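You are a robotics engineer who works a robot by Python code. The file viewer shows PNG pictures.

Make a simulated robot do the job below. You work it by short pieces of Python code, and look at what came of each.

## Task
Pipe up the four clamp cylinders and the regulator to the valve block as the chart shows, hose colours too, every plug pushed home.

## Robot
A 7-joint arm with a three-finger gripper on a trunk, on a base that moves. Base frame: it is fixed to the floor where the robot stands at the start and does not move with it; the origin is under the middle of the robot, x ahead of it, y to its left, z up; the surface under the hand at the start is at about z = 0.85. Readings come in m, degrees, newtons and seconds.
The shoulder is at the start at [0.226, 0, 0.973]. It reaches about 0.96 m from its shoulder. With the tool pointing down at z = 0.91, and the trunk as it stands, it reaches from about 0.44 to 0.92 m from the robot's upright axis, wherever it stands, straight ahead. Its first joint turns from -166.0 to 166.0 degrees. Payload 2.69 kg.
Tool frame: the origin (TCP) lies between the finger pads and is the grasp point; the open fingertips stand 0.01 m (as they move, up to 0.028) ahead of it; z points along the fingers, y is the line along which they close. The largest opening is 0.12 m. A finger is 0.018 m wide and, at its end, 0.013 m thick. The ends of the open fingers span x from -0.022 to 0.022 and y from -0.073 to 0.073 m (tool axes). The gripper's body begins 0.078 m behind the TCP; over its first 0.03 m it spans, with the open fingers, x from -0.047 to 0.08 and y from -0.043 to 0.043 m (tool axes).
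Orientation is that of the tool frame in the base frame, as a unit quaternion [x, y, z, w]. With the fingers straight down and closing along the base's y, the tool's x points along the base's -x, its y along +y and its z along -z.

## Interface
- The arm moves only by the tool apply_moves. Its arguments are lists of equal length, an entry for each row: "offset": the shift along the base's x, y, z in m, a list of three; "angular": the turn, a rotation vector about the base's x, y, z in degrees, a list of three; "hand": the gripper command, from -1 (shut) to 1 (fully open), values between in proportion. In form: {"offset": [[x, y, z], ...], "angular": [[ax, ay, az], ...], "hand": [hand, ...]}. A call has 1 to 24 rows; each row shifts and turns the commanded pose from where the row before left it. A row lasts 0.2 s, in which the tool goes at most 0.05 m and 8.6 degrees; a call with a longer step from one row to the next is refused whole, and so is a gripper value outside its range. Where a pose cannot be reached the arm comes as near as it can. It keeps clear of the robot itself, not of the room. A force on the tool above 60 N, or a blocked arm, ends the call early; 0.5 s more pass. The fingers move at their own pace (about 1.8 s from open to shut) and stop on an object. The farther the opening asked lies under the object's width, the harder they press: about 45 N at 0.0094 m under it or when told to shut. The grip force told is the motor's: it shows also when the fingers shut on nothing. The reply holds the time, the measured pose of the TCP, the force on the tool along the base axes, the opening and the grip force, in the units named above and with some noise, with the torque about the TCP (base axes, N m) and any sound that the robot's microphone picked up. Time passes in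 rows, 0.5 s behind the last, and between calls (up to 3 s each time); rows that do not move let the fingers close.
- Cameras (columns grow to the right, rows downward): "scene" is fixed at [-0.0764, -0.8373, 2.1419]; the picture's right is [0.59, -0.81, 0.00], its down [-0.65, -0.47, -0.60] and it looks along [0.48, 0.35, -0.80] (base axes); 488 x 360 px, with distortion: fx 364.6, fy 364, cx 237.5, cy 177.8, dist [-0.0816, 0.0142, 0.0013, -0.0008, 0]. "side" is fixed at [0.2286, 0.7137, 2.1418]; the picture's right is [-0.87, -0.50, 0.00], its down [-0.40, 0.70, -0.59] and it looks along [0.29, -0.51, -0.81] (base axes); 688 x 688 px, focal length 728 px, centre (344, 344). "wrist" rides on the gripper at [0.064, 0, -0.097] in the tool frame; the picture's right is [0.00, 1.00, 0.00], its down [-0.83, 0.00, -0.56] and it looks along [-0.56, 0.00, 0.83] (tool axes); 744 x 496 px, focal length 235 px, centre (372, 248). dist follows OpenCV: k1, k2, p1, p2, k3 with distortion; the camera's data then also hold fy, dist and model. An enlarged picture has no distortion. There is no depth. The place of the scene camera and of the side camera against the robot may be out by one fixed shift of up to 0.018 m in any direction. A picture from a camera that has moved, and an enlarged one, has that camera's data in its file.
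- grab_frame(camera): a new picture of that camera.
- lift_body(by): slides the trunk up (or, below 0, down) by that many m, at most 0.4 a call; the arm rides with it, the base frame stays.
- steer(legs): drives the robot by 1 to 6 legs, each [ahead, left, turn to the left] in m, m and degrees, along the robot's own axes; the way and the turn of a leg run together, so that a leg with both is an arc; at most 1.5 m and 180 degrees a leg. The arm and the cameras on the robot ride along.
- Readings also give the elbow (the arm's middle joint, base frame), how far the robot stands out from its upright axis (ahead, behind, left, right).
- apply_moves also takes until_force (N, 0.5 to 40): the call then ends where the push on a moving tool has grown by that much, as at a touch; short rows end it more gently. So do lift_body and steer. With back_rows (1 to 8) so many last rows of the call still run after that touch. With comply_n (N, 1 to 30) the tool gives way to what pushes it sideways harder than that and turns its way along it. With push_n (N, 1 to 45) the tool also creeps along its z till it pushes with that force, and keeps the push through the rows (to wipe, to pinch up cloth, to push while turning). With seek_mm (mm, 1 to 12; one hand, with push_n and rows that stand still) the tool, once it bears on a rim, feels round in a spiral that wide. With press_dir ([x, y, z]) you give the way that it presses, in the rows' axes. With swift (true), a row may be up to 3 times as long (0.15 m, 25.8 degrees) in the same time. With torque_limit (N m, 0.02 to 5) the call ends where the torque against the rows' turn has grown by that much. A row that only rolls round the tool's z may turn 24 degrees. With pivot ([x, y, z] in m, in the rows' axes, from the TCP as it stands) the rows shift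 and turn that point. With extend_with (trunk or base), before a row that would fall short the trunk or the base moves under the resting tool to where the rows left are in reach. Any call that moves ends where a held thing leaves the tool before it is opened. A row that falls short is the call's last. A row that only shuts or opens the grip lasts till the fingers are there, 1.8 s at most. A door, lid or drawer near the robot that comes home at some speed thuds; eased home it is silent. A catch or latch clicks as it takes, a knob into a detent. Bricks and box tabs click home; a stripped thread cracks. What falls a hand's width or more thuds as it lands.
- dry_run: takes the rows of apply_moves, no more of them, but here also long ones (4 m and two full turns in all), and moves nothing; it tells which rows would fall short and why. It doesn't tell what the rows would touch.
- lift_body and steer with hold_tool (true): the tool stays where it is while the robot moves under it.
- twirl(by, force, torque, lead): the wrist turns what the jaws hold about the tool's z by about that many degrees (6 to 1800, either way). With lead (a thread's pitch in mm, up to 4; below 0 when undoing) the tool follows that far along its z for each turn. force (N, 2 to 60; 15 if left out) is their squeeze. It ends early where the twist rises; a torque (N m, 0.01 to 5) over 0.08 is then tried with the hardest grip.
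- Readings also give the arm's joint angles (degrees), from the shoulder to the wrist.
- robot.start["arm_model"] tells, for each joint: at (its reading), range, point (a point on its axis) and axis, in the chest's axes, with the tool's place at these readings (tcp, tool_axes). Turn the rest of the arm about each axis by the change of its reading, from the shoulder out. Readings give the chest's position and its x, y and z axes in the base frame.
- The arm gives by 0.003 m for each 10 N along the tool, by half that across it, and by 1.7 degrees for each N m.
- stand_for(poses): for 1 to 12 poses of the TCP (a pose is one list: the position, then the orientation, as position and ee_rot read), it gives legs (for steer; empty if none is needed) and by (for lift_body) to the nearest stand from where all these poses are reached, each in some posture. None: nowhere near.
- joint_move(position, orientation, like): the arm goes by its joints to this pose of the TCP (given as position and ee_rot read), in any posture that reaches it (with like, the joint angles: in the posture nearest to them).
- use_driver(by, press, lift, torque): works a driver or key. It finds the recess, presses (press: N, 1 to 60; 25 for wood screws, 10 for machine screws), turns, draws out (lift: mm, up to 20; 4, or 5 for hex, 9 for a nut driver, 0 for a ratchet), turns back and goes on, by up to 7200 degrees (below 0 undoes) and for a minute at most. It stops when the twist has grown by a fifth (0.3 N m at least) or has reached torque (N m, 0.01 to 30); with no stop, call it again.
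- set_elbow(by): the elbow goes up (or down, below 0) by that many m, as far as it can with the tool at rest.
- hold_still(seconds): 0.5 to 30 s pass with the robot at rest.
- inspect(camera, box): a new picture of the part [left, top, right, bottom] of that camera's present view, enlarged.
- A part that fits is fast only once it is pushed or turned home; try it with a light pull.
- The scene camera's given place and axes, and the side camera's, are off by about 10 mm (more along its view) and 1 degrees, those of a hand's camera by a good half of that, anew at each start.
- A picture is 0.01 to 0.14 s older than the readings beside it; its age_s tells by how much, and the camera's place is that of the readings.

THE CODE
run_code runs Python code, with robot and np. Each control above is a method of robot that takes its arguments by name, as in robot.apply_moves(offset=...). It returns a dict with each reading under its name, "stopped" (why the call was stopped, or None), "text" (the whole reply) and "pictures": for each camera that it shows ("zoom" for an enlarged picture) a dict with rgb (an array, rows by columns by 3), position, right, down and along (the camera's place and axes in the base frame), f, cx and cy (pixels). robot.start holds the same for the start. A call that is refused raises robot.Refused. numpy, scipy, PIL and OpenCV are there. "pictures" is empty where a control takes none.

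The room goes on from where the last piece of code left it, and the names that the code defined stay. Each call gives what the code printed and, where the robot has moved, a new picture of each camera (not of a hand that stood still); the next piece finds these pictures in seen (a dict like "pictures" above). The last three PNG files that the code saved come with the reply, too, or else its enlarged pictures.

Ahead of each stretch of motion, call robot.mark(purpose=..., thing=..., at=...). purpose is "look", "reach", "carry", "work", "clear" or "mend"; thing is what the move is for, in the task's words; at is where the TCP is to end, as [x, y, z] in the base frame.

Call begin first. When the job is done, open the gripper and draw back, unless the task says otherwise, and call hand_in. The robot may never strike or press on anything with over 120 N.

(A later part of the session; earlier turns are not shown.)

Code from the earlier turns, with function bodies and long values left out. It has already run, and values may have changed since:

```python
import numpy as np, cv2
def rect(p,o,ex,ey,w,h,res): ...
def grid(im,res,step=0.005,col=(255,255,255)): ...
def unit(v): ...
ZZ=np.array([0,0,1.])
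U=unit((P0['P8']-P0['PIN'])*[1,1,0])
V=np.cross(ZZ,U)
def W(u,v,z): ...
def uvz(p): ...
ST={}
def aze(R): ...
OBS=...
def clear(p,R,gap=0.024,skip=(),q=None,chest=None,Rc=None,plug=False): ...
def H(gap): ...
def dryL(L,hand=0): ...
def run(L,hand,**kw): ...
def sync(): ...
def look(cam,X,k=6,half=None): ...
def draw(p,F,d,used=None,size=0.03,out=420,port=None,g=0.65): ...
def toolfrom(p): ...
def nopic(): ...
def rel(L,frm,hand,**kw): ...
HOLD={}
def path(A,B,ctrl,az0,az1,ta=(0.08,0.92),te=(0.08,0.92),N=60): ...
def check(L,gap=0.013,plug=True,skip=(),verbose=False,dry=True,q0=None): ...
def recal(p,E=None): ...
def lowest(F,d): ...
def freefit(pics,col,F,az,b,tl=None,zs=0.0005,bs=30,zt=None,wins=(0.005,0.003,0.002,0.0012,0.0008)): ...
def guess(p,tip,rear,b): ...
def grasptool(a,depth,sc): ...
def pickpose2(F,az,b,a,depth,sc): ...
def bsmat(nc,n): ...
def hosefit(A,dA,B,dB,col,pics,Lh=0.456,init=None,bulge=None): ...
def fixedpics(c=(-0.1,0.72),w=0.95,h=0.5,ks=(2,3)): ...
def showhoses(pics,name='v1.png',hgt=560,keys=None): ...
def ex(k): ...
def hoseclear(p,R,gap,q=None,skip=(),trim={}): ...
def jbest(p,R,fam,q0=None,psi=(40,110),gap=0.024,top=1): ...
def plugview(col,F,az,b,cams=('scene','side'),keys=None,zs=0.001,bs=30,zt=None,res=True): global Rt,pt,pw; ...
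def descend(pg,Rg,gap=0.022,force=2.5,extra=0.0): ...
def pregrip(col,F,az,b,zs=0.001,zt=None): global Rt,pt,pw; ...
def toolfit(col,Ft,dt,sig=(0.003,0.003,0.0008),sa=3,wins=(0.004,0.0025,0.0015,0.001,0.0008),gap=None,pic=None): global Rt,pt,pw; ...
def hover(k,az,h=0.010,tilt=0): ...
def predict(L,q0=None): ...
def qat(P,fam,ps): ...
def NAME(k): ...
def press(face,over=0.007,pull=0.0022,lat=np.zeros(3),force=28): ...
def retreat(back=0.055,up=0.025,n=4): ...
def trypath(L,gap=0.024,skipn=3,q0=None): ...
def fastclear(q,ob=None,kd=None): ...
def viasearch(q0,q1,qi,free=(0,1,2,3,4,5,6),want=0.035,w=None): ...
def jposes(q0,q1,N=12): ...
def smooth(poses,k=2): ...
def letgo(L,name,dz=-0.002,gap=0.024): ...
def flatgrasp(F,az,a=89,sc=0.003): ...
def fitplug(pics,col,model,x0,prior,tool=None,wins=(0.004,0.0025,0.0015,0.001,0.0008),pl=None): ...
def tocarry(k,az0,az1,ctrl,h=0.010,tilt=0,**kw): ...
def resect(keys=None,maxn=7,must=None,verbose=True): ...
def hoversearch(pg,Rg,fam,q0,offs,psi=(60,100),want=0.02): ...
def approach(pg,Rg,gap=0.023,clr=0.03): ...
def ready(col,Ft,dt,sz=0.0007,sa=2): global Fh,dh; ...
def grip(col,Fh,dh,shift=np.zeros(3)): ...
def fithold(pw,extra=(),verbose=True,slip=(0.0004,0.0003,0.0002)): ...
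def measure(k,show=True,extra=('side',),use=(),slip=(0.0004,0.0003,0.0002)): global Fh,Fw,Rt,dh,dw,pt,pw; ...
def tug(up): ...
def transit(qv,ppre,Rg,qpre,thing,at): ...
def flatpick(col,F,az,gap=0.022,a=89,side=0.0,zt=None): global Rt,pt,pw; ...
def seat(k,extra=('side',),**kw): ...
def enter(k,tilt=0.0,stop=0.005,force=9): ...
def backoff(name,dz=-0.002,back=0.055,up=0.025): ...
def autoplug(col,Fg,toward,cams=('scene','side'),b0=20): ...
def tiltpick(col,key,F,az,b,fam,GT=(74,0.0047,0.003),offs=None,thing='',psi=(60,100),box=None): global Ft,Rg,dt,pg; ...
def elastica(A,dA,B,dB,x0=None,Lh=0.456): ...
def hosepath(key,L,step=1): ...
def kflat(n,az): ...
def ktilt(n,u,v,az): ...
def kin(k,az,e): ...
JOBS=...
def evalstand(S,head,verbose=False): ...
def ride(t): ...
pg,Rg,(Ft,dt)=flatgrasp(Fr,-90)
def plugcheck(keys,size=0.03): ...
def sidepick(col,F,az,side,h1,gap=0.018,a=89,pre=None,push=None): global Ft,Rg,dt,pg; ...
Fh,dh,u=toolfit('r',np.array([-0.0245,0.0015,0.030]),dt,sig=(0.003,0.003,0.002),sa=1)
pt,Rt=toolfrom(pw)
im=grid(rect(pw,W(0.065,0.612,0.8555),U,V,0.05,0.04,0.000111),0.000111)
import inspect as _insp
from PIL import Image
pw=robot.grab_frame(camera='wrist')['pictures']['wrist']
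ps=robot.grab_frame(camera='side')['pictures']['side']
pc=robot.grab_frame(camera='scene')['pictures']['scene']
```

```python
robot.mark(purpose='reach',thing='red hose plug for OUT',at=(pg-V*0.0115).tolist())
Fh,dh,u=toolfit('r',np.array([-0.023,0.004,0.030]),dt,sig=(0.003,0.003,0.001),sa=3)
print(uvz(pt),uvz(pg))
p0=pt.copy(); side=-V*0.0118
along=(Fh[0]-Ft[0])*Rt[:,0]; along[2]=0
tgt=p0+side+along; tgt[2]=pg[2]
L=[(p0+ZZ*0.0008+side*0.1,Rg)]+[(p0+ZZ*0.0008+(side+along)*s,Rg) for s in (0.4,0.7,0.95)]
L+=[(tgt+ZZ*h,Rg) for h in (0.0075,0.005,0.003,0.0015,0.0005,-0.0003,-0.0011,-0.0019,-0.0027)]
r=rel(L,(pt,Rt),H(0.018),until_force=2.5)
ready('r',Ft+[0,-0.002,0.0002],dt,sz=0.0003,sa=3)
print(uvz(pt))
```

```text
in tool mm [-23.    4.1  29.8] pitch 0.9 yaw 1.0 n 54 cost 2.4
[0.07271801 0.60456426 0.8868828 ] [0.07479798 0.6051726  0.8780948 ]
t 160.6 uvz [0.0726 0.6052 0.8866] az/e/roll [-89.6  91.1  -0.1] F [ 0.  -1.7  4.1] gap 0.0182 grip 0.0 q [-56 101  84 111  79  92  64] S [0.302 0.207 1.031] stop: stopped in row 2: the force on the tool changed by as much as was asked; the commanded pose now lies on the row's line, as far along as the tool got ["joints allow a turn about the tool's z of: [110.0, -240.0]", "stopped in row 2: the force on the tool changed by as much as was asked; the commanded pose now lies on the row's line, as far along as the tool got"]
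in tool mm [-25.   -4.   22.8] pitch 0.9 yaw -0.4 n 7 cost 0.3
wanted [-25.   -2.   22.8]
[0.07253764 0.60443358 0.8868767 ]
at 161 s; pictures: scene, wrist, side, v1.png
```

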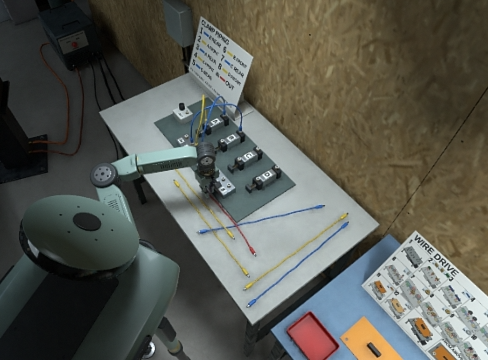

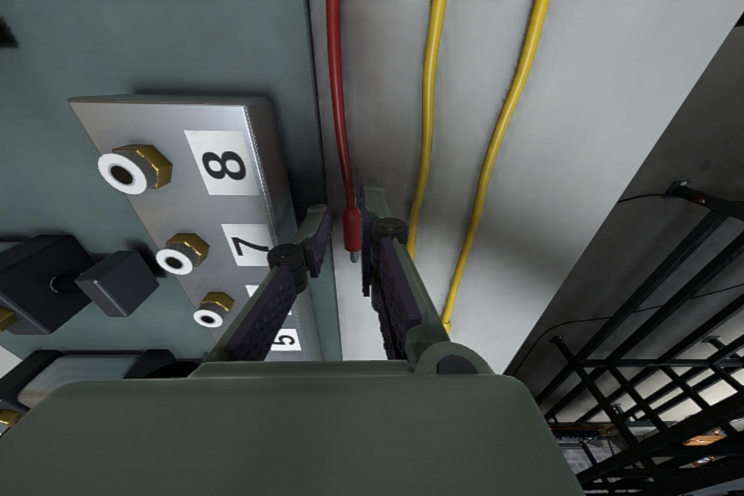

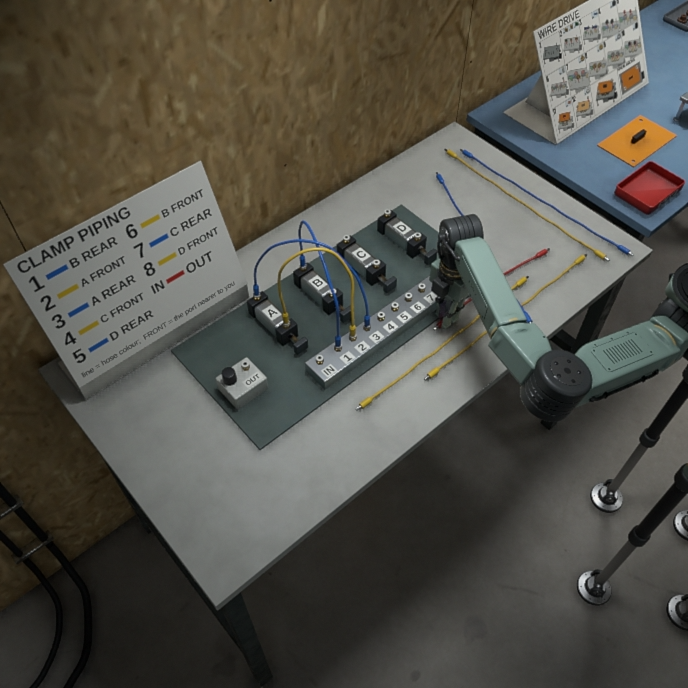

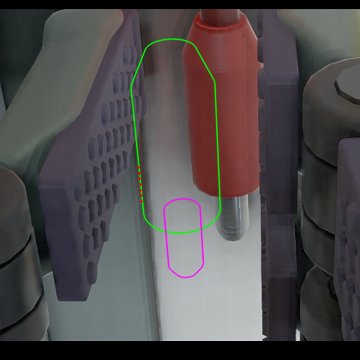

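```python
print(ST['r']['text'])
a=robot.inspect(camera='wrist',box=[230,160,430,330])['pictures']['zoom']['rgb']
b=look('side',W(0.07,0.615,0.87))['rgb']; c=look('scene',W(0.07,0.615,0.87))['rgb']
def gm(im,g=0.6): return (255*(im/255.)**g).astype(np.uint8)
Image.fromarray(gm(a)).resize((1100,int(1100*a.shape[0]/a.shape[1])),Image.LANCZOS).save('v1.png')
Image.fromarray(gm(b)).save('v2.png'); Image.fromarray(gm(c)).resize((976,720),Image.LANCZOS).save('v3.png')
print(clear(ST['p'],ST['R'],0.018,(),ST['q']))
```

```text
time: 160.6
position: [0.5521, -0.2583, 0.8866]
ee_rot: [-0.589, 0.808, 0.005, 0.008]
contact_force: [-1.6, 0.5, 4.1]
ft_torque: [-0.02, -0.06, 0.01]
finger_gap: 0.0182
gripper_force: 0.0
joint angles: [-56.0, 100.8, 83.6, 110.9, 78.7, 92.4, 64.0]
elbow: [0.265, -0.0373, 1.0986]
joints allow a turn about the tool's z of: [110.0, -240.0]
trunk travel left (down, up): [-0.607, 0.006]
robot x, y, heading: [-0.12, -0.3977, 11.8]
stands out: [0.734, 0.306, 0.342, 0.306]
chest position: [0.0039, -0.3718, 1.0311]
chest axes: [[0.9787, 0.2051, 0.0002], [-0.2051, 0.9787, 0.0], [-0.0002, 0.0, 1.0]]
stopped in row 2: the force on the tool changed by as much as was asked; the commanded pose now lies on the row's line, as far along as the tool got
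{'fing': (3, 'plate'), 'body': (66, 'p8'), 'box': (88, 'blk0'), 'cam': (77, 'blk0'), 'neck': (128, 'p7'), 'wrist': (180, 'p7'), 'fore': (190, 'p7'), 'elb': (198, 'table')}
at 161 s; pictures: v1.png, v2.png, v3.png
```

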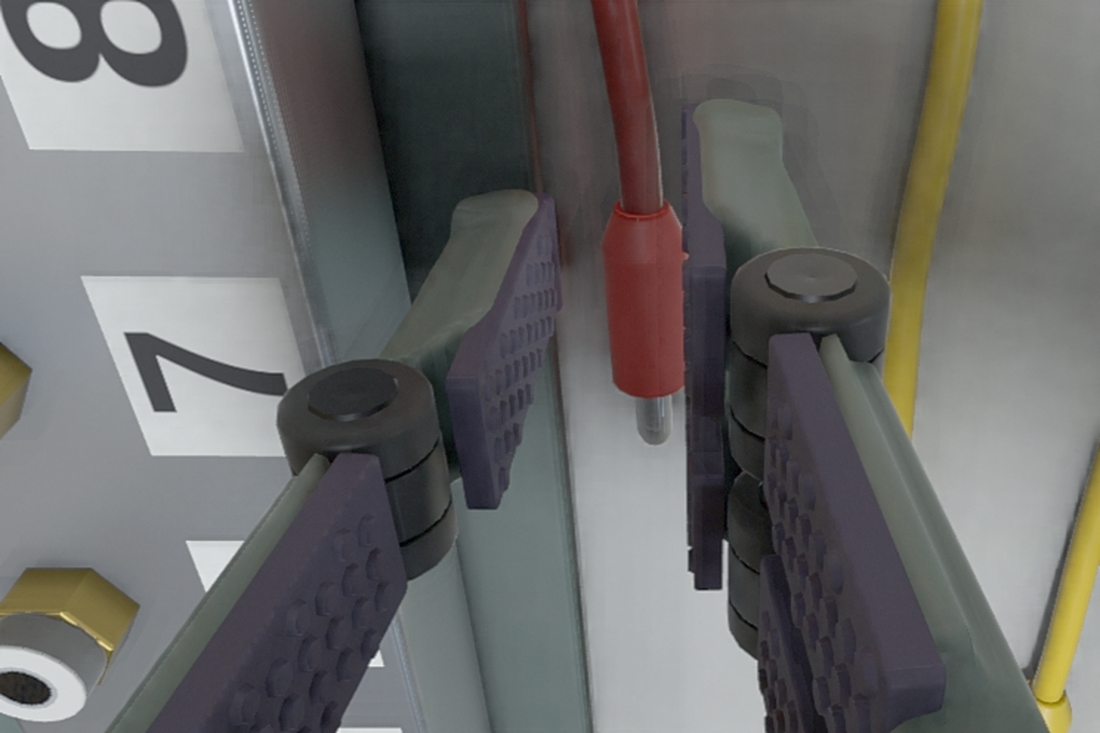

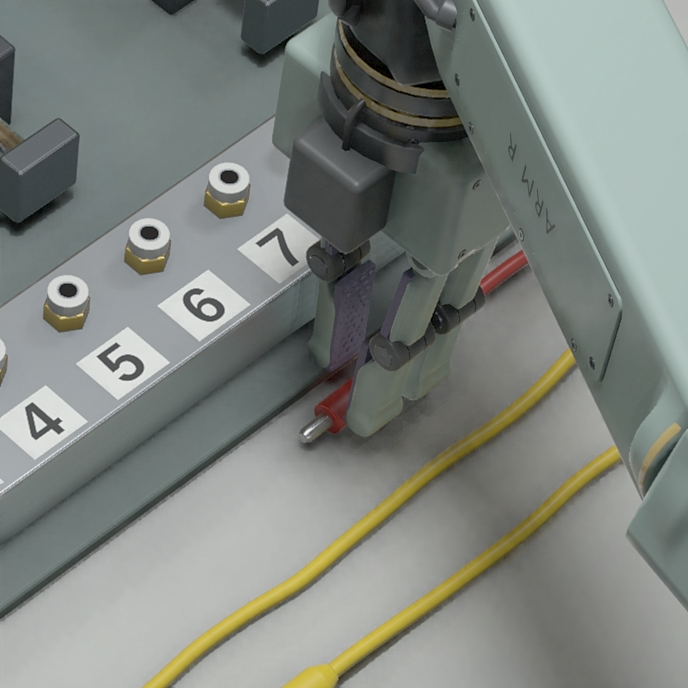

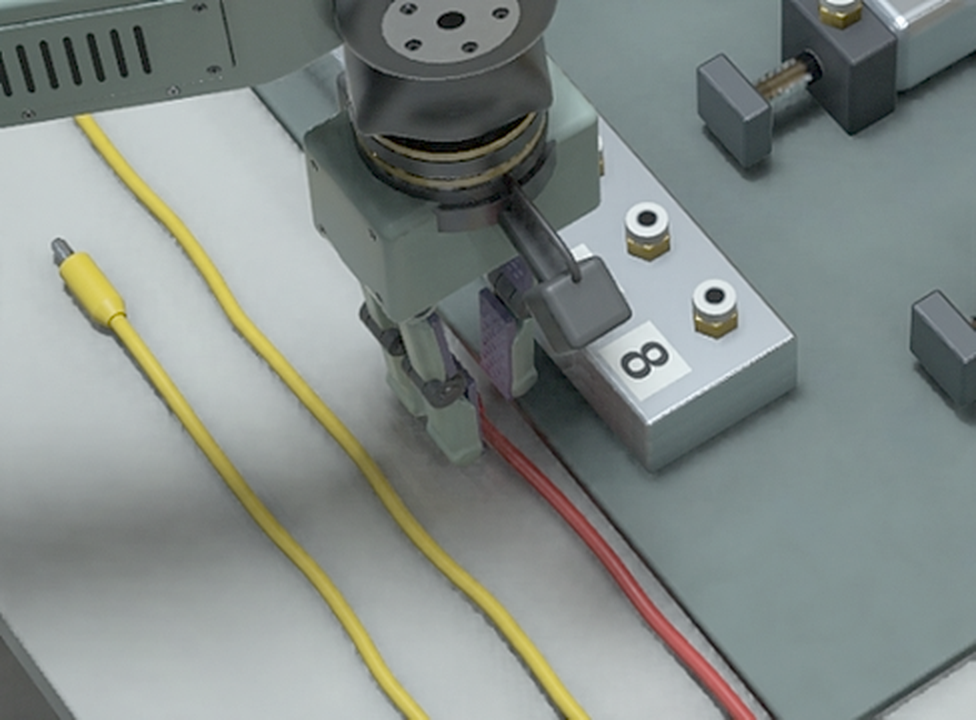

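```python
Fh,dh,u=toolfit('r',np.array([-0.023,0.004,0.030]),dt,sig=(0.003,0.003,0.001),sa=3)
p0=pt.copy(); side=-V*0.0120
along=(Fh[0]-Ft[0])*Rt[:,0]; along[2]=0
tgt=p0+side+along; tgt[2]=pg[2]
L=[(p0+ZZ*0.0016+side*0.08,Rg)]+[(p0+ZZ*0.0019+(side+along)*s,Rg) for s in (0.4,0.75,1.0)]
r=rel(L,(pt,Rt),H(0.018))
Fh,dh,u=toolfit('r',np.array([-0.025,-0.003,0.0305]),dt,sig=(0.003,0.003,0.001),sa=3)
print(uvz(pt),uvz(pt+Rt@Fh))
Image.fromarray(draw(pw,pt+Rt@Fh,Rt@dh,u,out=360)).save('v2.png')
a=robot.inspect(camera='wrist',box=[230,160,430,330])['pictures']['zoom']['rgb']
Image.fromarray(gm(a)).resize((1100,int(1100*a.shape[0]/a.shape[1])),Image.LANCZOS).save('v1.png')
```

```text
in tool mm [-23.1   3.8  30. ] pitch 0.1 yaw 1.0 n 55 cost 1.9
t 161.7 uvz [0.0759 0.594  0.8856] az/e/roll [-89.6  90.8   0.1] F [0.3 0.6 1.6] gap 0.0183 grip 0.0 q [-58 101  83 113  78  92  64] S [0.302 0.207 1.031] stop: None ["joints allow a turn about the tool's z of: [110.0, -240.0]"]
in tool mm [-25.4  -3.   30.6] pitch 0.6 yaw 2.5 n 75 cost 3.9
[0.07553778 0.59330332 0.88578317] [0.04978639 0.59598623 0.85551018]
at 162 s; pictures: scene, wrist, side, v2.png, v1.png
```

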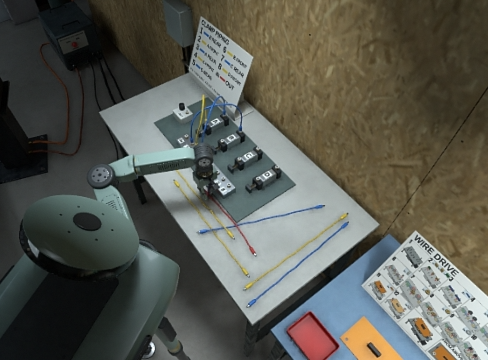

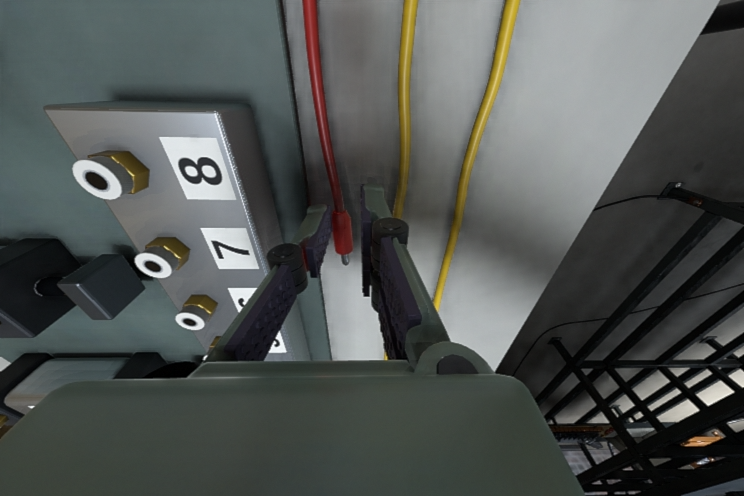

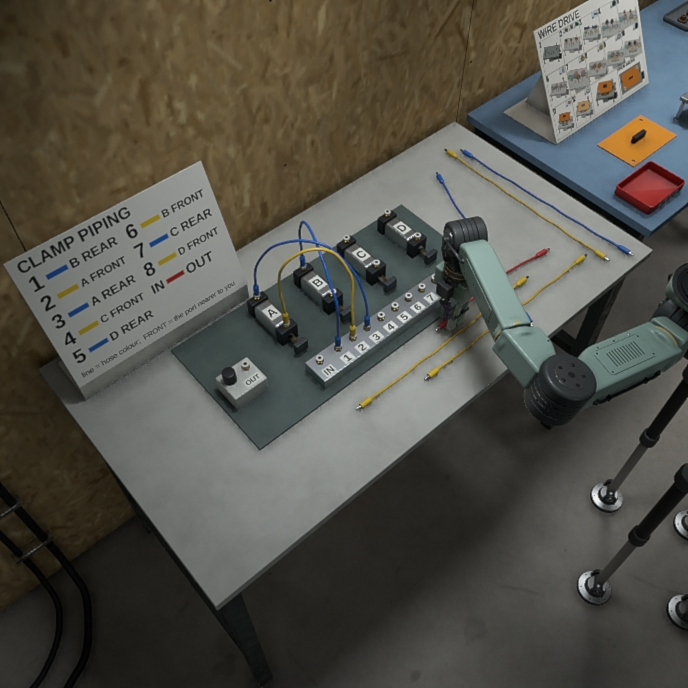

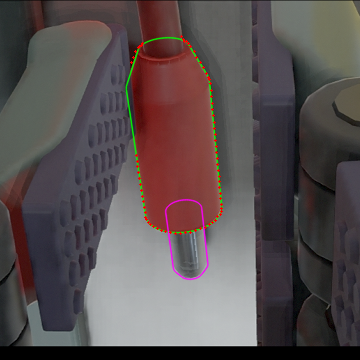

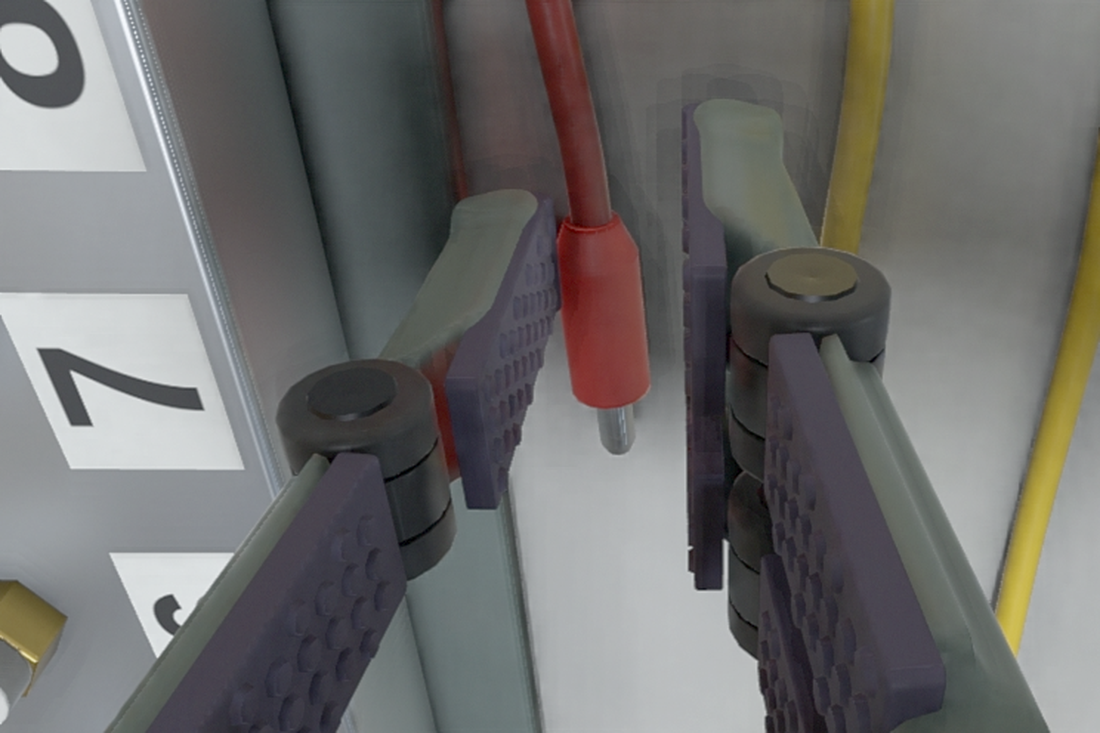

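```python
p0=pt.copy(); tgt=p0-V*0.0022; tgt[2]=pg[2]
L=[(tgt+ZZ*h+V*s,Rt) for h,s in ((0.0072,0.0008),(0.0058,0),(0.004,0),(0.0025,0),(0.0013,0),(0.0004,0),(-0.0004,0),(-0.0012,0),(-0.002,0),(-0.0028,0))]
r=rel(L,(pt,Rt),H(0.018),until_force=2.5)
Fh,dh,u=toolfit('r',np.array([-0.025,-0.0028,0.0235]),dt,sig=(0.003,0.003,0.002),sa=3)
print(uvz(pt),uvz(pt+Rt@Fh))
Image.fromarray(draw(pw,pt+Rt@Fh,Rt@dh,u,out=360)).save('v1.png')
```

```text
t 162.8 uvz [0.075  0.5915 0.8864] az/e/roll [-89.6  90.5   0.2] F [-1.7 -0.   0.7] gap 0.0183 grip 0.1 q [-58 101  83 113  78  93  64] S [0.302 0.207 1.031] stop: stopped in row 3: the force on the tool changed by as much as was asked; the commanded pose now lies on the row's line, as far along as the tool got ["joints allow a turn about the tool's z of: [110.0, -240.0]", "stopped in row 3: the force on the tool changed by as much as was asked; the commanded pose now lies on the row's line, as far along as the tool got"]
in tool mm [-24.4  -2.9  30.2] pitch 1.5 yaw 2.9 n 74 cost 10.6
[0.07468494 0.59160925 0.88730066] [0.04984468 0.59418964 0.85742204]
at 163 s; pictures: scene, wrist, side, v1.png
```

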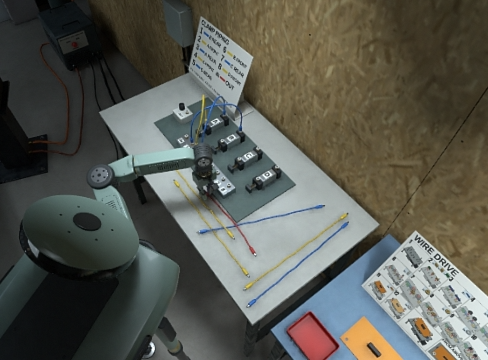

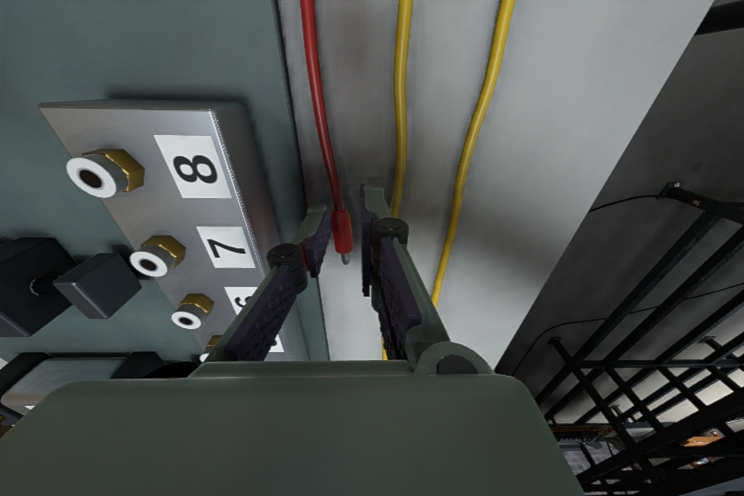

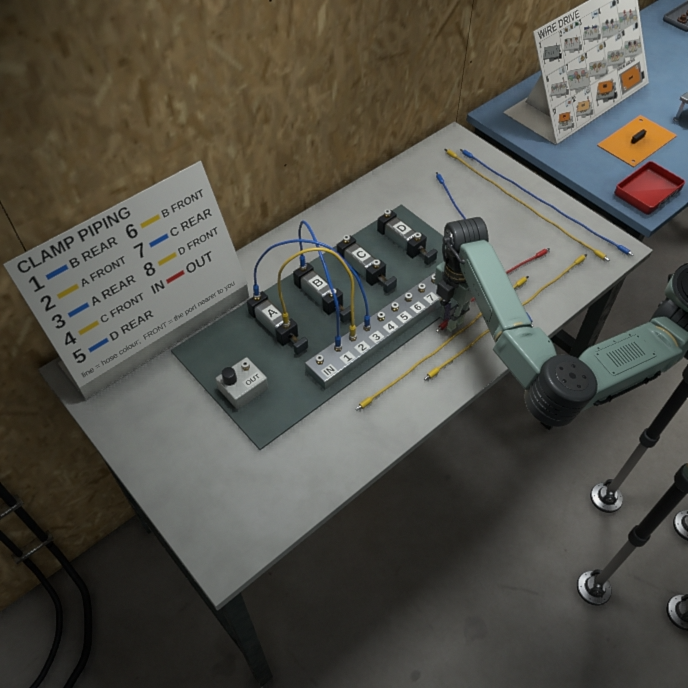

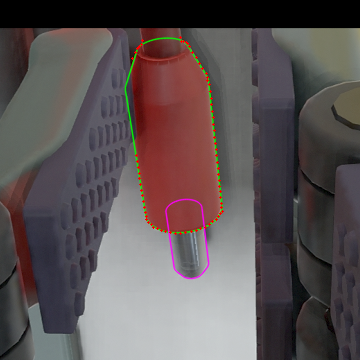

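```python
print(ST['r']['ft_torque'],uvz(ST['r']['ft_torque']))
pa=robot.inspect(camera='wrist',box=[280,160,430,260])['pictures']['zoom']; a=pa['rgb']
b=look('side',W(0.07,0.60,0.86))['rgb']; c=look('scene',W(0.07,0.60,0.86))['rgb']
Image.fromarray(gm(a)).resize((1116,744),Image.LANCZOS).save('v1.png')
Image.fromarray(gm(b[172:516,172:516])).resize((900,900),Image.LANCZOS).save('v2.png'); Image.fromarray(gm(c[90:270,122:366])).resize((976,720),Image.LANCZOS).save('v3.png')
print(a.shape)
```

```text
[-0.02, -0.05, 0.0] [ 0.05374734 -0.00335009  0.        ]
(496, 744, 3)
at 163 s; pictures: v1.png, v2.png, v3.png
```

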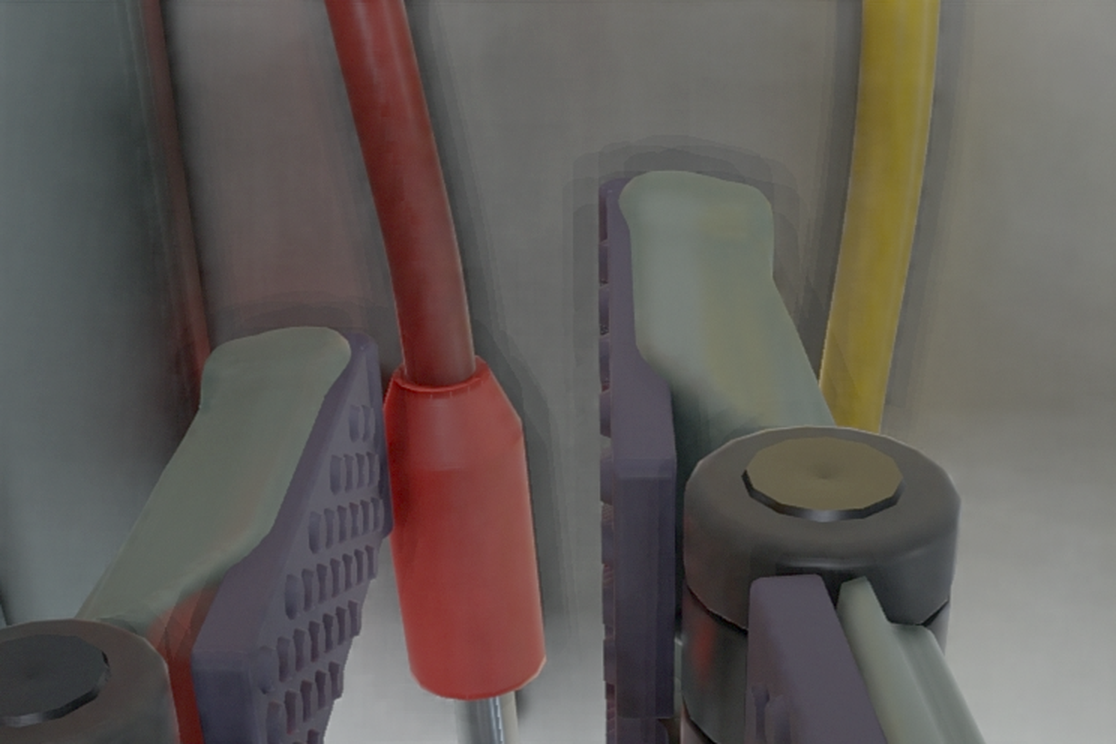

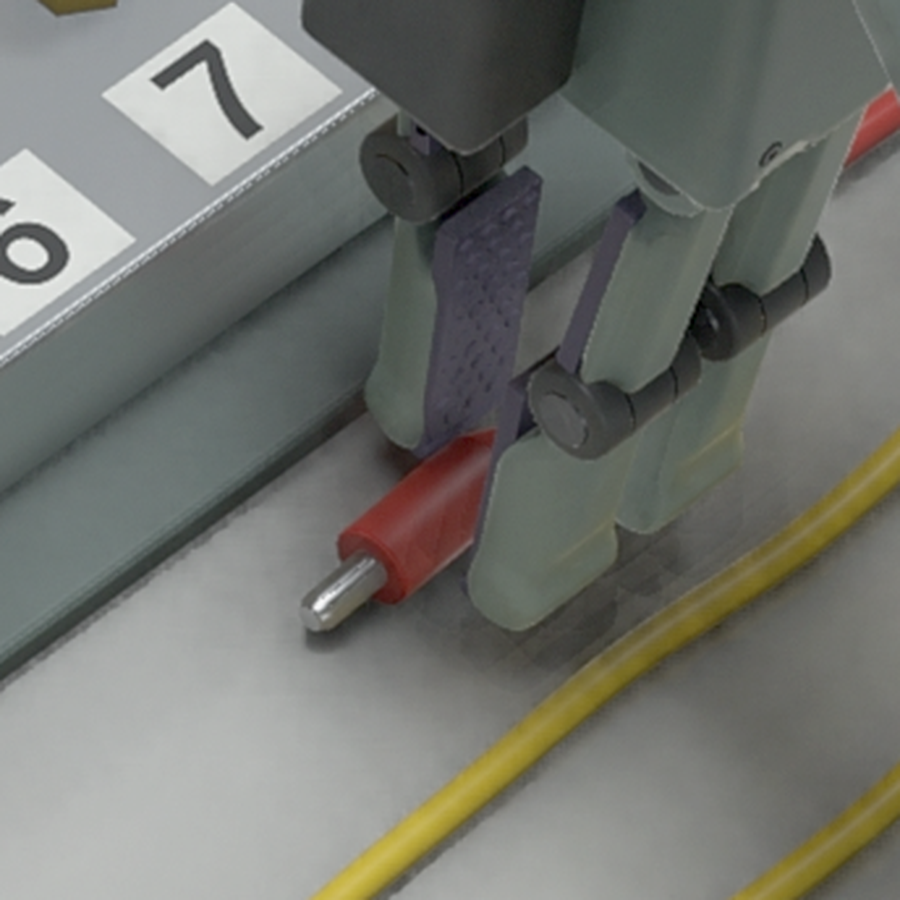

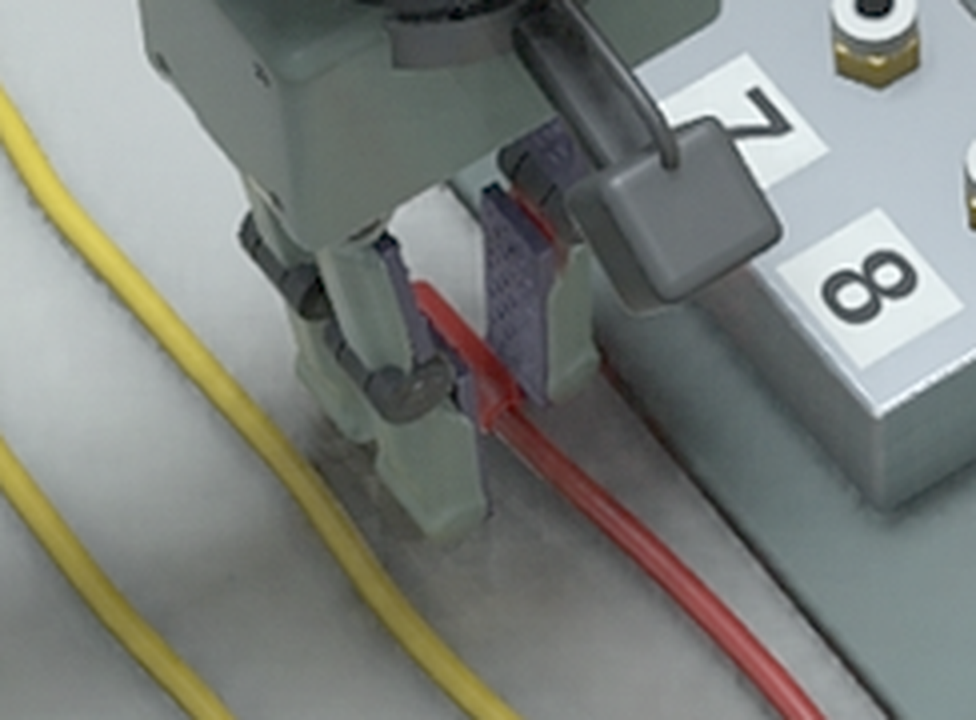

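```python
p0=pt.copy(); tgt=p0-V*0.0010; tgt[2]=pg[2]+ (pt[2]-ST['p'][2])
h0=p0[2]-tgt[2]; print(h0)
L=[(tgt+ZZ*h+V*s,Rt) for h,s in ((h0,-0.0006),(h0,-0.0022),(h0-0.0003,-0.0022),(h0-0.001,-0.0004),(0.0055,0),(0.0038,0),(0.0024,0),(0.0013,0),(0.0004,0),(-0.0004,0),(-0.0012,0),(-0.002,0),(-0.0028,0))]
r=rel(L,(pt,Rt),H(0.018),until_force=3.0)
z=0.8557+0.0*0
Fh,dh,u=toolfit('r',np.array([-0.0245,-0.001,ST['p'][2]-0.8557]),dt,sig=(0.003,0.003,0.001),sa=3)
print(uvz(pt),uvz(pt+Rt@Fh))
Image.fromarray(draw(pw,pt+Rt@Fh,Rt@dh,u,out=360)).save('v1.png')
```

```text
0.008305198561988636
t 163.9 uvz [0.0739 0.5892 0.8889] az/e/roll [-89.6  90.5   0.2] F [-0.2  0.2  0.4] gap 0.018 grip 0.0 q [-58 101  83 113  78  93  64] S [0.302 0.207 1.031] stop: stopped in row 3: the force on the tool changed by as much as was asked; the commanded pose now lies on the row's line, as far along as the tool got ["joints allow a turn about the tool's z of: [110.0, -240.0]", "stopped in row 3: the force on the tool changed by as much as was asked; the commanded pose now lies on the row's line, as far along as the tool got"]
in tool mm [-24.7  -2.9  31.6] pitch 0.5 yaw 3.6 n 74 cost 6.2
[0.07376548 0.58851912 0.88689734] [0.04865409 0.59106434 0.85557155]
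at 164 s; pictures: scene, wrist, side, v1.png
```

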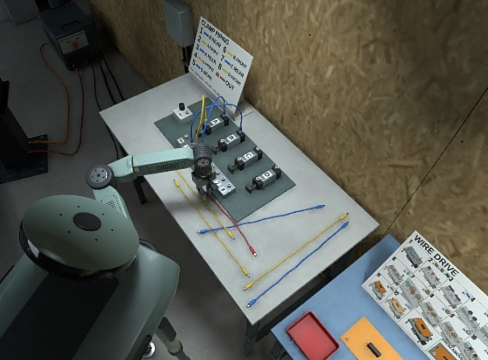

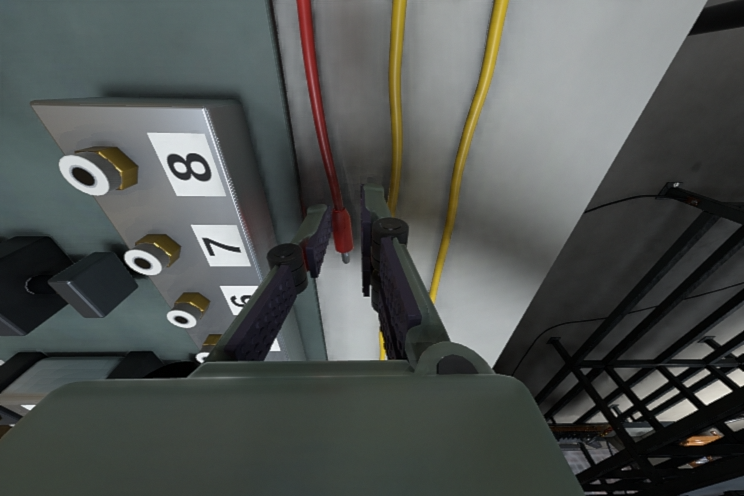

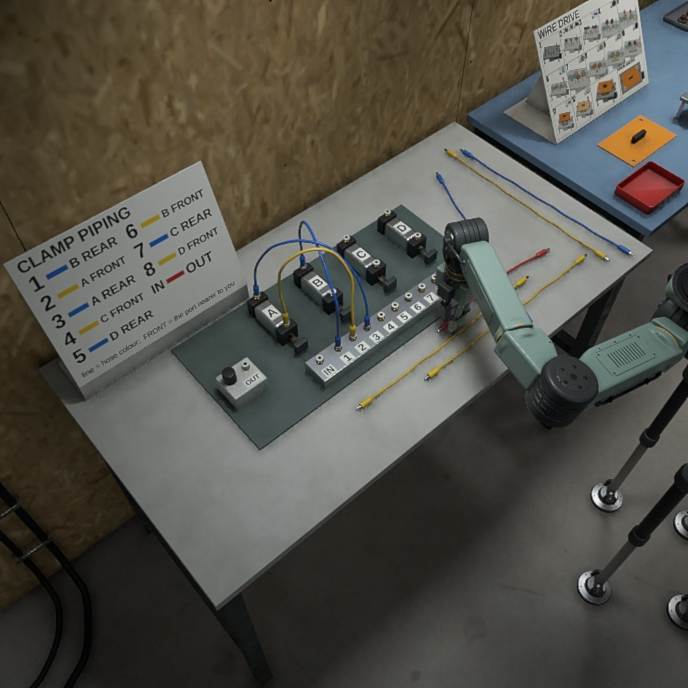

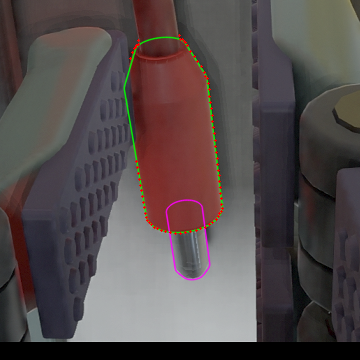

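```python
p0=pt.copy(); tgt=p0+V*0.0027; h0=Fh[2]-0.0228; tgt[2]=p0[2]-h0; print(h0,uvz(tgt))
L=[(tgt+ZZ*h+V*s,Rt) for h,s in ((h0,-0.0008),(h0-0.0006,0),(0.0058,0),(0.0038,0),(0.0024,0),(0.0013,0),(0.0004,0),(-0.0004,0),(-0.0012,0),(-0.002,0),(-0.0028,0))]
r=rel(L,(pt,Rt),H(0.018),until_force=3.0)
Fh,dh,u=toolfit('r',np.array([-0.0245,-0.0005,ST['p'][2]-0.8557]),dt,sig=(0.003,0.003,0.001),sa=3)
print(uvz(pt),uvz(pt+Rt@Fh))
Image.fromarray(draw(pw,pt+Rt@Fh,Rt@dh,u,out=360)).save('v1.png')
```

```text
0.008819840951864347 [0.07376548 0.59121912 0.8780775 ]
t 167.2 uvz [0.0745 0.5897 0.8788] az/e/roll [-89.6  90.5   0.2] F [-1.9  1.   1. ] gap 0.018 grip 0.0 q [-58 100  84 114  79  92  64] S [0.302 0.207 1.031] stop: stopped in row 11: the force on the tool changed by as much as was asked; the commanded pose now lies on the row's line, as far along as the tool got ["joints allow a turn about the tool's z of: [110.0, -240.0]", "stopped in row 11: the force on the tool changed by as much as was asked; the commanded pose now lies on the row's line, as far along as the tool got"]
in tool mm [-24.8  -0.7  22.1] pitch 0.8 yaw 4.1 n 87 cost 3.6
[0.07489184 0.5891431  0.87866325] [0.04986092 0.5895302  0.85690429]
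at 167 s; pictures: scene, wrist, side, v1.png
```

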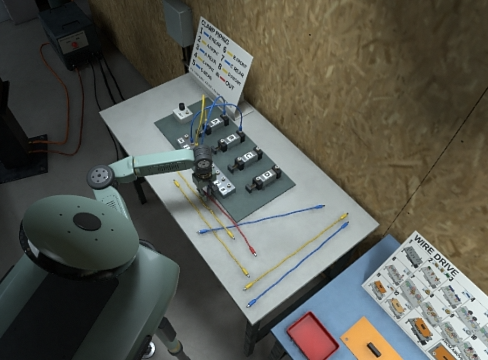

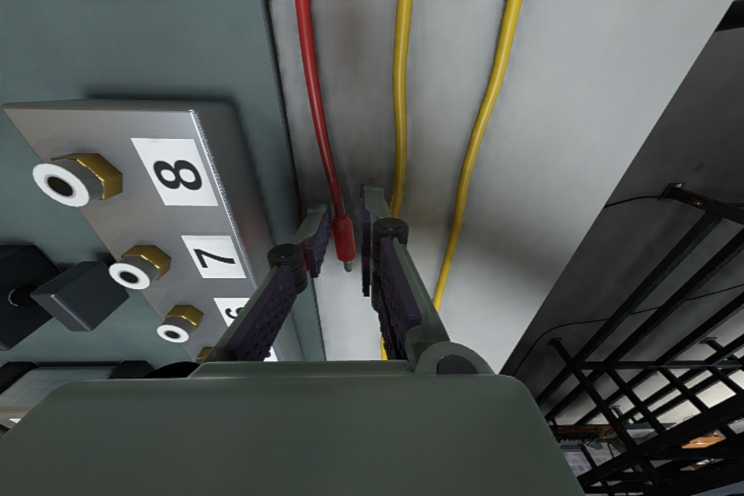

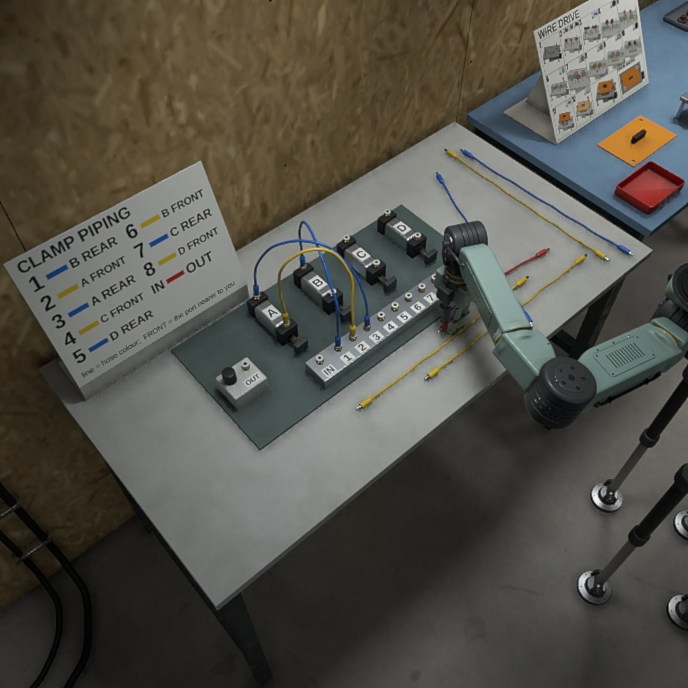

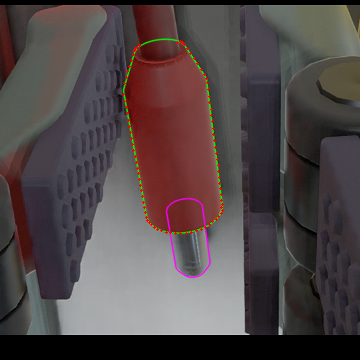

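```python
ready('r',np.array([-0.0248,-0.0007,0.0225]),unit(np.array([-1,0.07,0.009])),sz=0.0002,sa=1)
HOLD.pop('x',None); r=grip('r',Fh,dh)
print(HOLD['F'],HOLD['d'])
print(JOBS if 'JOBS' in globals() else None)
print([(o[0],np.round(o[1],3).tolist(),np.round(o[2],3).tolist()) for o in OBS])
```

```text
in tool mm [-25.   -0.7  22.3] pitch 0.2 yaw 4.2 n 87 cost 3.4
wanted [-24.8  -0.7  22.5]
t 168.4 uvz [0.0745 0.5897 0.8788] az/e/roll [-89.6  90.5   0.2] F [-0.5  0.   0.2] gap 0.0127 grip 45.2 q [-58 100  84 114  79  92  64] S [0.302 0.207 1.031] stop: None ['mean force: [0.19, -0.26, 0.09]', "joints allow a turn about the tool's z of: [110.0, -240.0]"]
in tool mm [-25.3   0.   22.3] pitch 0.1 yaw -0.5 n 52 cost 2.7
[-2.52997729e-02  2.43502930e-05  2.23162283e-02] [-0.99995961 -0.00891707  0.00112348]
[(('RL', array([ 0.55141303, -0.26024967,  0.8780948 ]), -90, 91), ('OUT', array([0.81567916, 0.099156  , 0.95078901]), 5, 1)), (('RR', array([0.62090174, 0.05862525, 0.88139616]), 25, 87), ('IN', array([0.70751884, 0.00888799, 0.94641724]), -25, 18)), (('Y2L', array([0.59277218, 0.00754385, 0.8780948 ]), -90, 91), ('6', array([ 0.62436112, -0.22581806,  0.94078032]), -35, 1)), (('Y2R', array([ 0.43995232, -0.49194325,  0.88139616]), 60, 87), ('BF', array([ 0.77235186, -0.16955452,  0.95990331]), 60, 20)), (('B3F', array([ 0.40496012, -0.36307681,  0.8780948 ]), -22, 91), ('CR', array([ 0.81781339, -0.32088767,  0.95415566]), 30, 2)), (('Y3L', array([ 0.50532752, -0.12954368,  0.8780948 ]), -90, 91), ('4', array([ 0.64492339, -0.15358456,  0.94077581]), -15, 1)), (('Y3R', array([ 0.44856093, -0.44461871,  0.88139616]), 50, 87), ('CF', array([ 0.72921312, -0.2901642 ,  0.95990547]), 45, 20)), (('B3B', array([ 0.76053572, -0.6378467 ,  0.88139616]), 110, 87), ('7', array([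 0.6123256 , -0.27460259,  0.94642384]), -15, 18)), (('Y4F', array([ 0.33104906, -0.62804524,  0.8780948 ]), 0, 91), ('8', array([ 0.59423465, -0.30787147,  0.94078434]), -20, 1)), (('Y4B', array([ 0.58979587, -0.64476786,  0.88139616]), 110, 87), ('DF', array([ 0.68763493, -0.41267386,  0.95990317]), 40, 20)), (('B4F', array([ 0.28707827, -0.67199813,  0.8780948 ]), 0, 91), ('5', array([ 0.63134389, -0.19356359,  0.94076631]), -12, 1)), (('B4B', array([ 0.5481019 , -0.53486983,  0.88139616]), 95, 87), ('DR', array([ 0.78642639, -0.44898258,  0.95938905]), 55, 18))]
[('table', [-0.67, 0.428, 0.8], [0.606, 1.085, 0.849]), ('plate', [-0.432, 0.619, 0.85], [0.257, 0.937, 0.856]), ('chart', [-0.7, 0.945, 0.85], [-0.2, 1.08, 1.2]), ('knob', [-0.406, 0.75, 0.9], [-0.378, 0.778, 0.929]), ('blk0', [-0.246, 0.64, 0.855], [0.137, 0.698, 0.89]), ('blk1', [-0.242, 0.782, 0.855], [-0.204, 0.805, 0.903]), ('blk2', [-0.242, 0.885, 0.855], [-0.204, 0.908, 0.903]), ('blk3', [-0.239, 0.805, 0.86], [-0.207, 0.885, 0.899]), ('blk4', [-0.243, 0.736, 0.862], [-0.203, 0.748, 0.895]), ('blk5', [-0.112, 0.782, 0.855], [-0.074, 0.805, 0.903]), ('blk6', [-0.112, 0.885, 0.855], [-0.074, 0.908, 0.903]), ('blk7', [-0.109, 0.805, 0.86], [-0.077, 0.885, 0.899]), ('blk8', [-0.113, 0.736, 0.862], [-0.073, 0.748, 0.895]), ('blk9', [0.018, 0.782, 0.855], [0.056, 0.805, 0.903]), ('blk10', [0.018, 0.885, 0.855], [0.056, 0.908, 0.903]), ('blk11', [0.021, 0.805, 0.86], [0.053, 0.885, 0.899]), ('blk12', [0.017, 0.736, 0.862], [0.057, 0.748, 0.895]), ('blk13', [0.148, 0.782, 0.855], [0.186, 0.805, 0.903]), ('blk14', [0.148, 0.885, 0.855], [0.186, 0.908, 0.903]), ('blk15', [0.151, 0.805, 0.86], [0.183, 0.885, 0.899]), ('blk16', [0.147, 0.736, 0.862], [0.187, 0.748, 0.895]), ('blk17', [-0.41, 0.717, 0.855], [-0.333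, 0.783, 0.9])]
at 168 s; pictures: scene, wrist, side, v1.png
```

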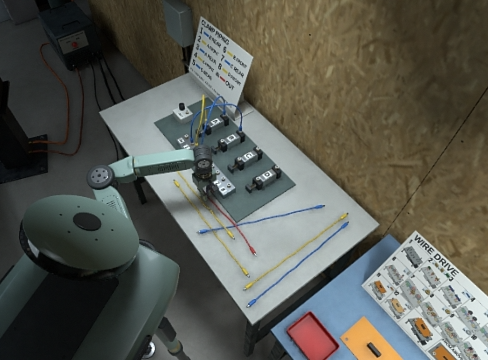

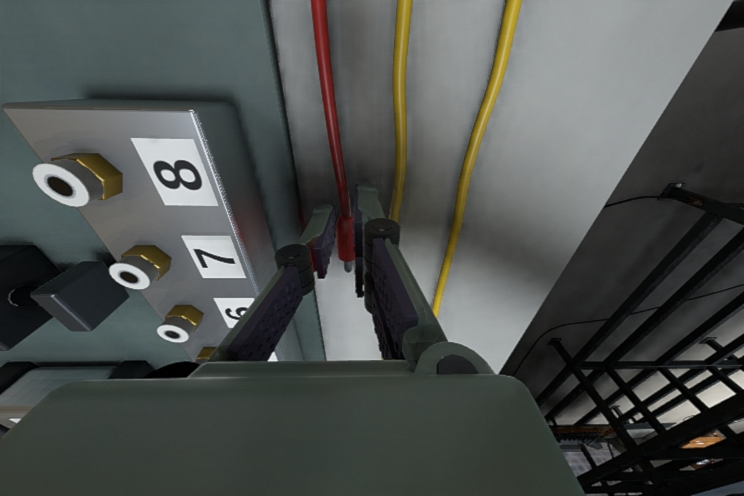

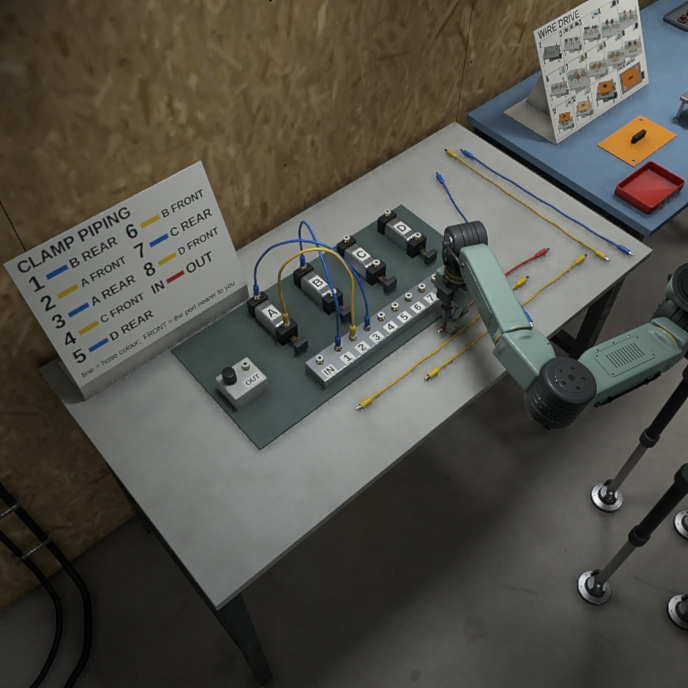

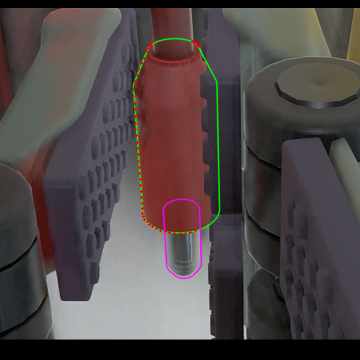

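```python
for az1 in (5,10,15):
  for (c1,c2,c3) in [((0.0,0.56,1.02),(-0.40,0.42,1.03),(-0.40,0.62,1.02)),((-0.02,0.57,1.0),(-0.45,0.45,1.02),(-0.40,0.60,1.02))]:
    print('az1',az1)
    A,B,L,wc=tocarry('OUT',-90,az1,lambda a,b:[a+ZZ*0.09,W(*c1),W(*c2),W(*c3),b+ZZ*0.05],ta=(0.1,0.9),te=(0.08,0.85))
    print(clear(B[0],B[1],0.013,['OUT'],predict(L)[-1]))
print([uvz(p).round(3).tolist() for p,R in L])
print(dryL(L,-1))
nopic()
```

```text
az1 5
rows 21 end q [-28.  90.  49. -16.  35.  66. 101.] worst (47, 'fing', 'knob', 18) margin -19 elbow [0.009 0.419 1.051]
pin clear mm 20
{'fing': (25, 'knob'), 'body': (61, 'blk17'), 'box': (59, 'plate'), 'cam': (106, 'blk17'), 'neck': (67, 'table'), 'wrist': (64, 'table'), 'fore': (73, 'table'), 'elb': (101, 'table')}
az1 5
rows 22 end q [-28.  90.  48. -16.  36.  66. 101.] worst (44, 'fing', 'blk0', 2) margin -20 elbow [0.009 0.418 1.053]
pin clear mm 20
{'fing': (25, 'knob'), 'body': (61, 'blk17'), 'box': (59, 'plate'), 'cam': (106, 'blk17'), 'neck': (67, 'table'), 'wrist': (64, 'table'), 'fore': (73, 'table'), 'elb': (102, 'table')}
az1 10
rows 22 end q [-54.  71.  59.  49.  48.  34.  74.] worst (46, 'fing', 'knob', 19) margin -8 elbow [-0.039  0.272  0.928]
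pin clear mm 20
{'fing': (25, 'knob'), 'body': (59, 'blk0'), 'box': (59, 'plate'), 'cam': (105, 'blk17'), 'neck': (67, 'table'), 'wrist': (64, 'table'), 'fore': (60, 'table'), 'elb': (45, 'table')}
az1 10
rows 22 end q [-23.  93.  48. -27.  33.  64. 106.] worst (44, 'fing', 'blk0', 2) margin -30 elbow [0.03  0.441 1.074]
pin clear mm 20
{'fing': (25, 'knob'), 'body': (59, 'blk0'), 'box': (59, 'plate'), 'cam': (105, 'blk17'), 'neck': (67, 'table'), 'wrist': (64, 'table'), 'fore': (73, 'table'), 'elb': (115, 'table')}
az1 15
rows 22 end q [-57.  69.  62.  57.  54.  25.  66.] worst (45, 'fing', 'knob', 19) margin 11 elbow [-0.039  0.255  0.92 ]
pin clear mm 20
{'fing': (24, 'knob'), 'body': (52, 'blk0'), 'box': (55, 'blk0'), 'cam': (105, 'blk17'), 'neck': (66, 'blk0'), 'wrist': (64, 'table'), 'fore': (57, 'table'), 'elb': (45, 'table')}
az1 15
rows 22 end q [-19.  95.  49. -34.  29.  62. 109.] worst (44, 'fing', 'knob', 19) margin -38 elbow [0.049 0.459 1.088]
pin clear mm 20
{'fing': (24, 'knob'), 'body': (52, 'blk0'), 'box': (55, 'blk0'), 'cam': (105, 'blk17'), 'neck': (66, 'blk0'), 'wrist': (64, 'table'), 'fore': (73, 'table'), 'elb': (123, 'table')}
[[0.074, 0.59, 0.888], [0.065, 0.588, 0.915], [0.038, 0.582, 0.94], [0.005, 0.575, 0.956], [-0.031, 0.568, 0.968], [-0.067, 0.562, 0.977], [-0.104, 0.558, 0.985], [-0.141, 0.554, 0.991], [-0.178, 0.553, 0.996], [-0.213, 0.553, 1.001], [-0.245, 0.556, 1.004], [-0.274, 0.562, 1.007], [-0.299, 0.57, 1.009], [-0.321, 0.582, 1.01], [-0.338, 0.596, 1.011], [-0.351, 0.614, 1.01], [-0.36, 0.635, 1.009], [-0.363, 0.659, 1.005], [-0.361, 0.688, 1.0], [-0.354, 0.722, 0.988], [-0.347, 0.742, 0.971], [-0.346, 0.745, 0.962]]
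would fall short: row 12, 13, 14 (row 12: the arm is stretched; short by 0.003 m and 1.0 degrees; another posture of the arm reaches the last pose; with extend_with the robot looks for a place from which the rows are in reach)
at 168 s; pictures: scene, wrist, side, n.png
```

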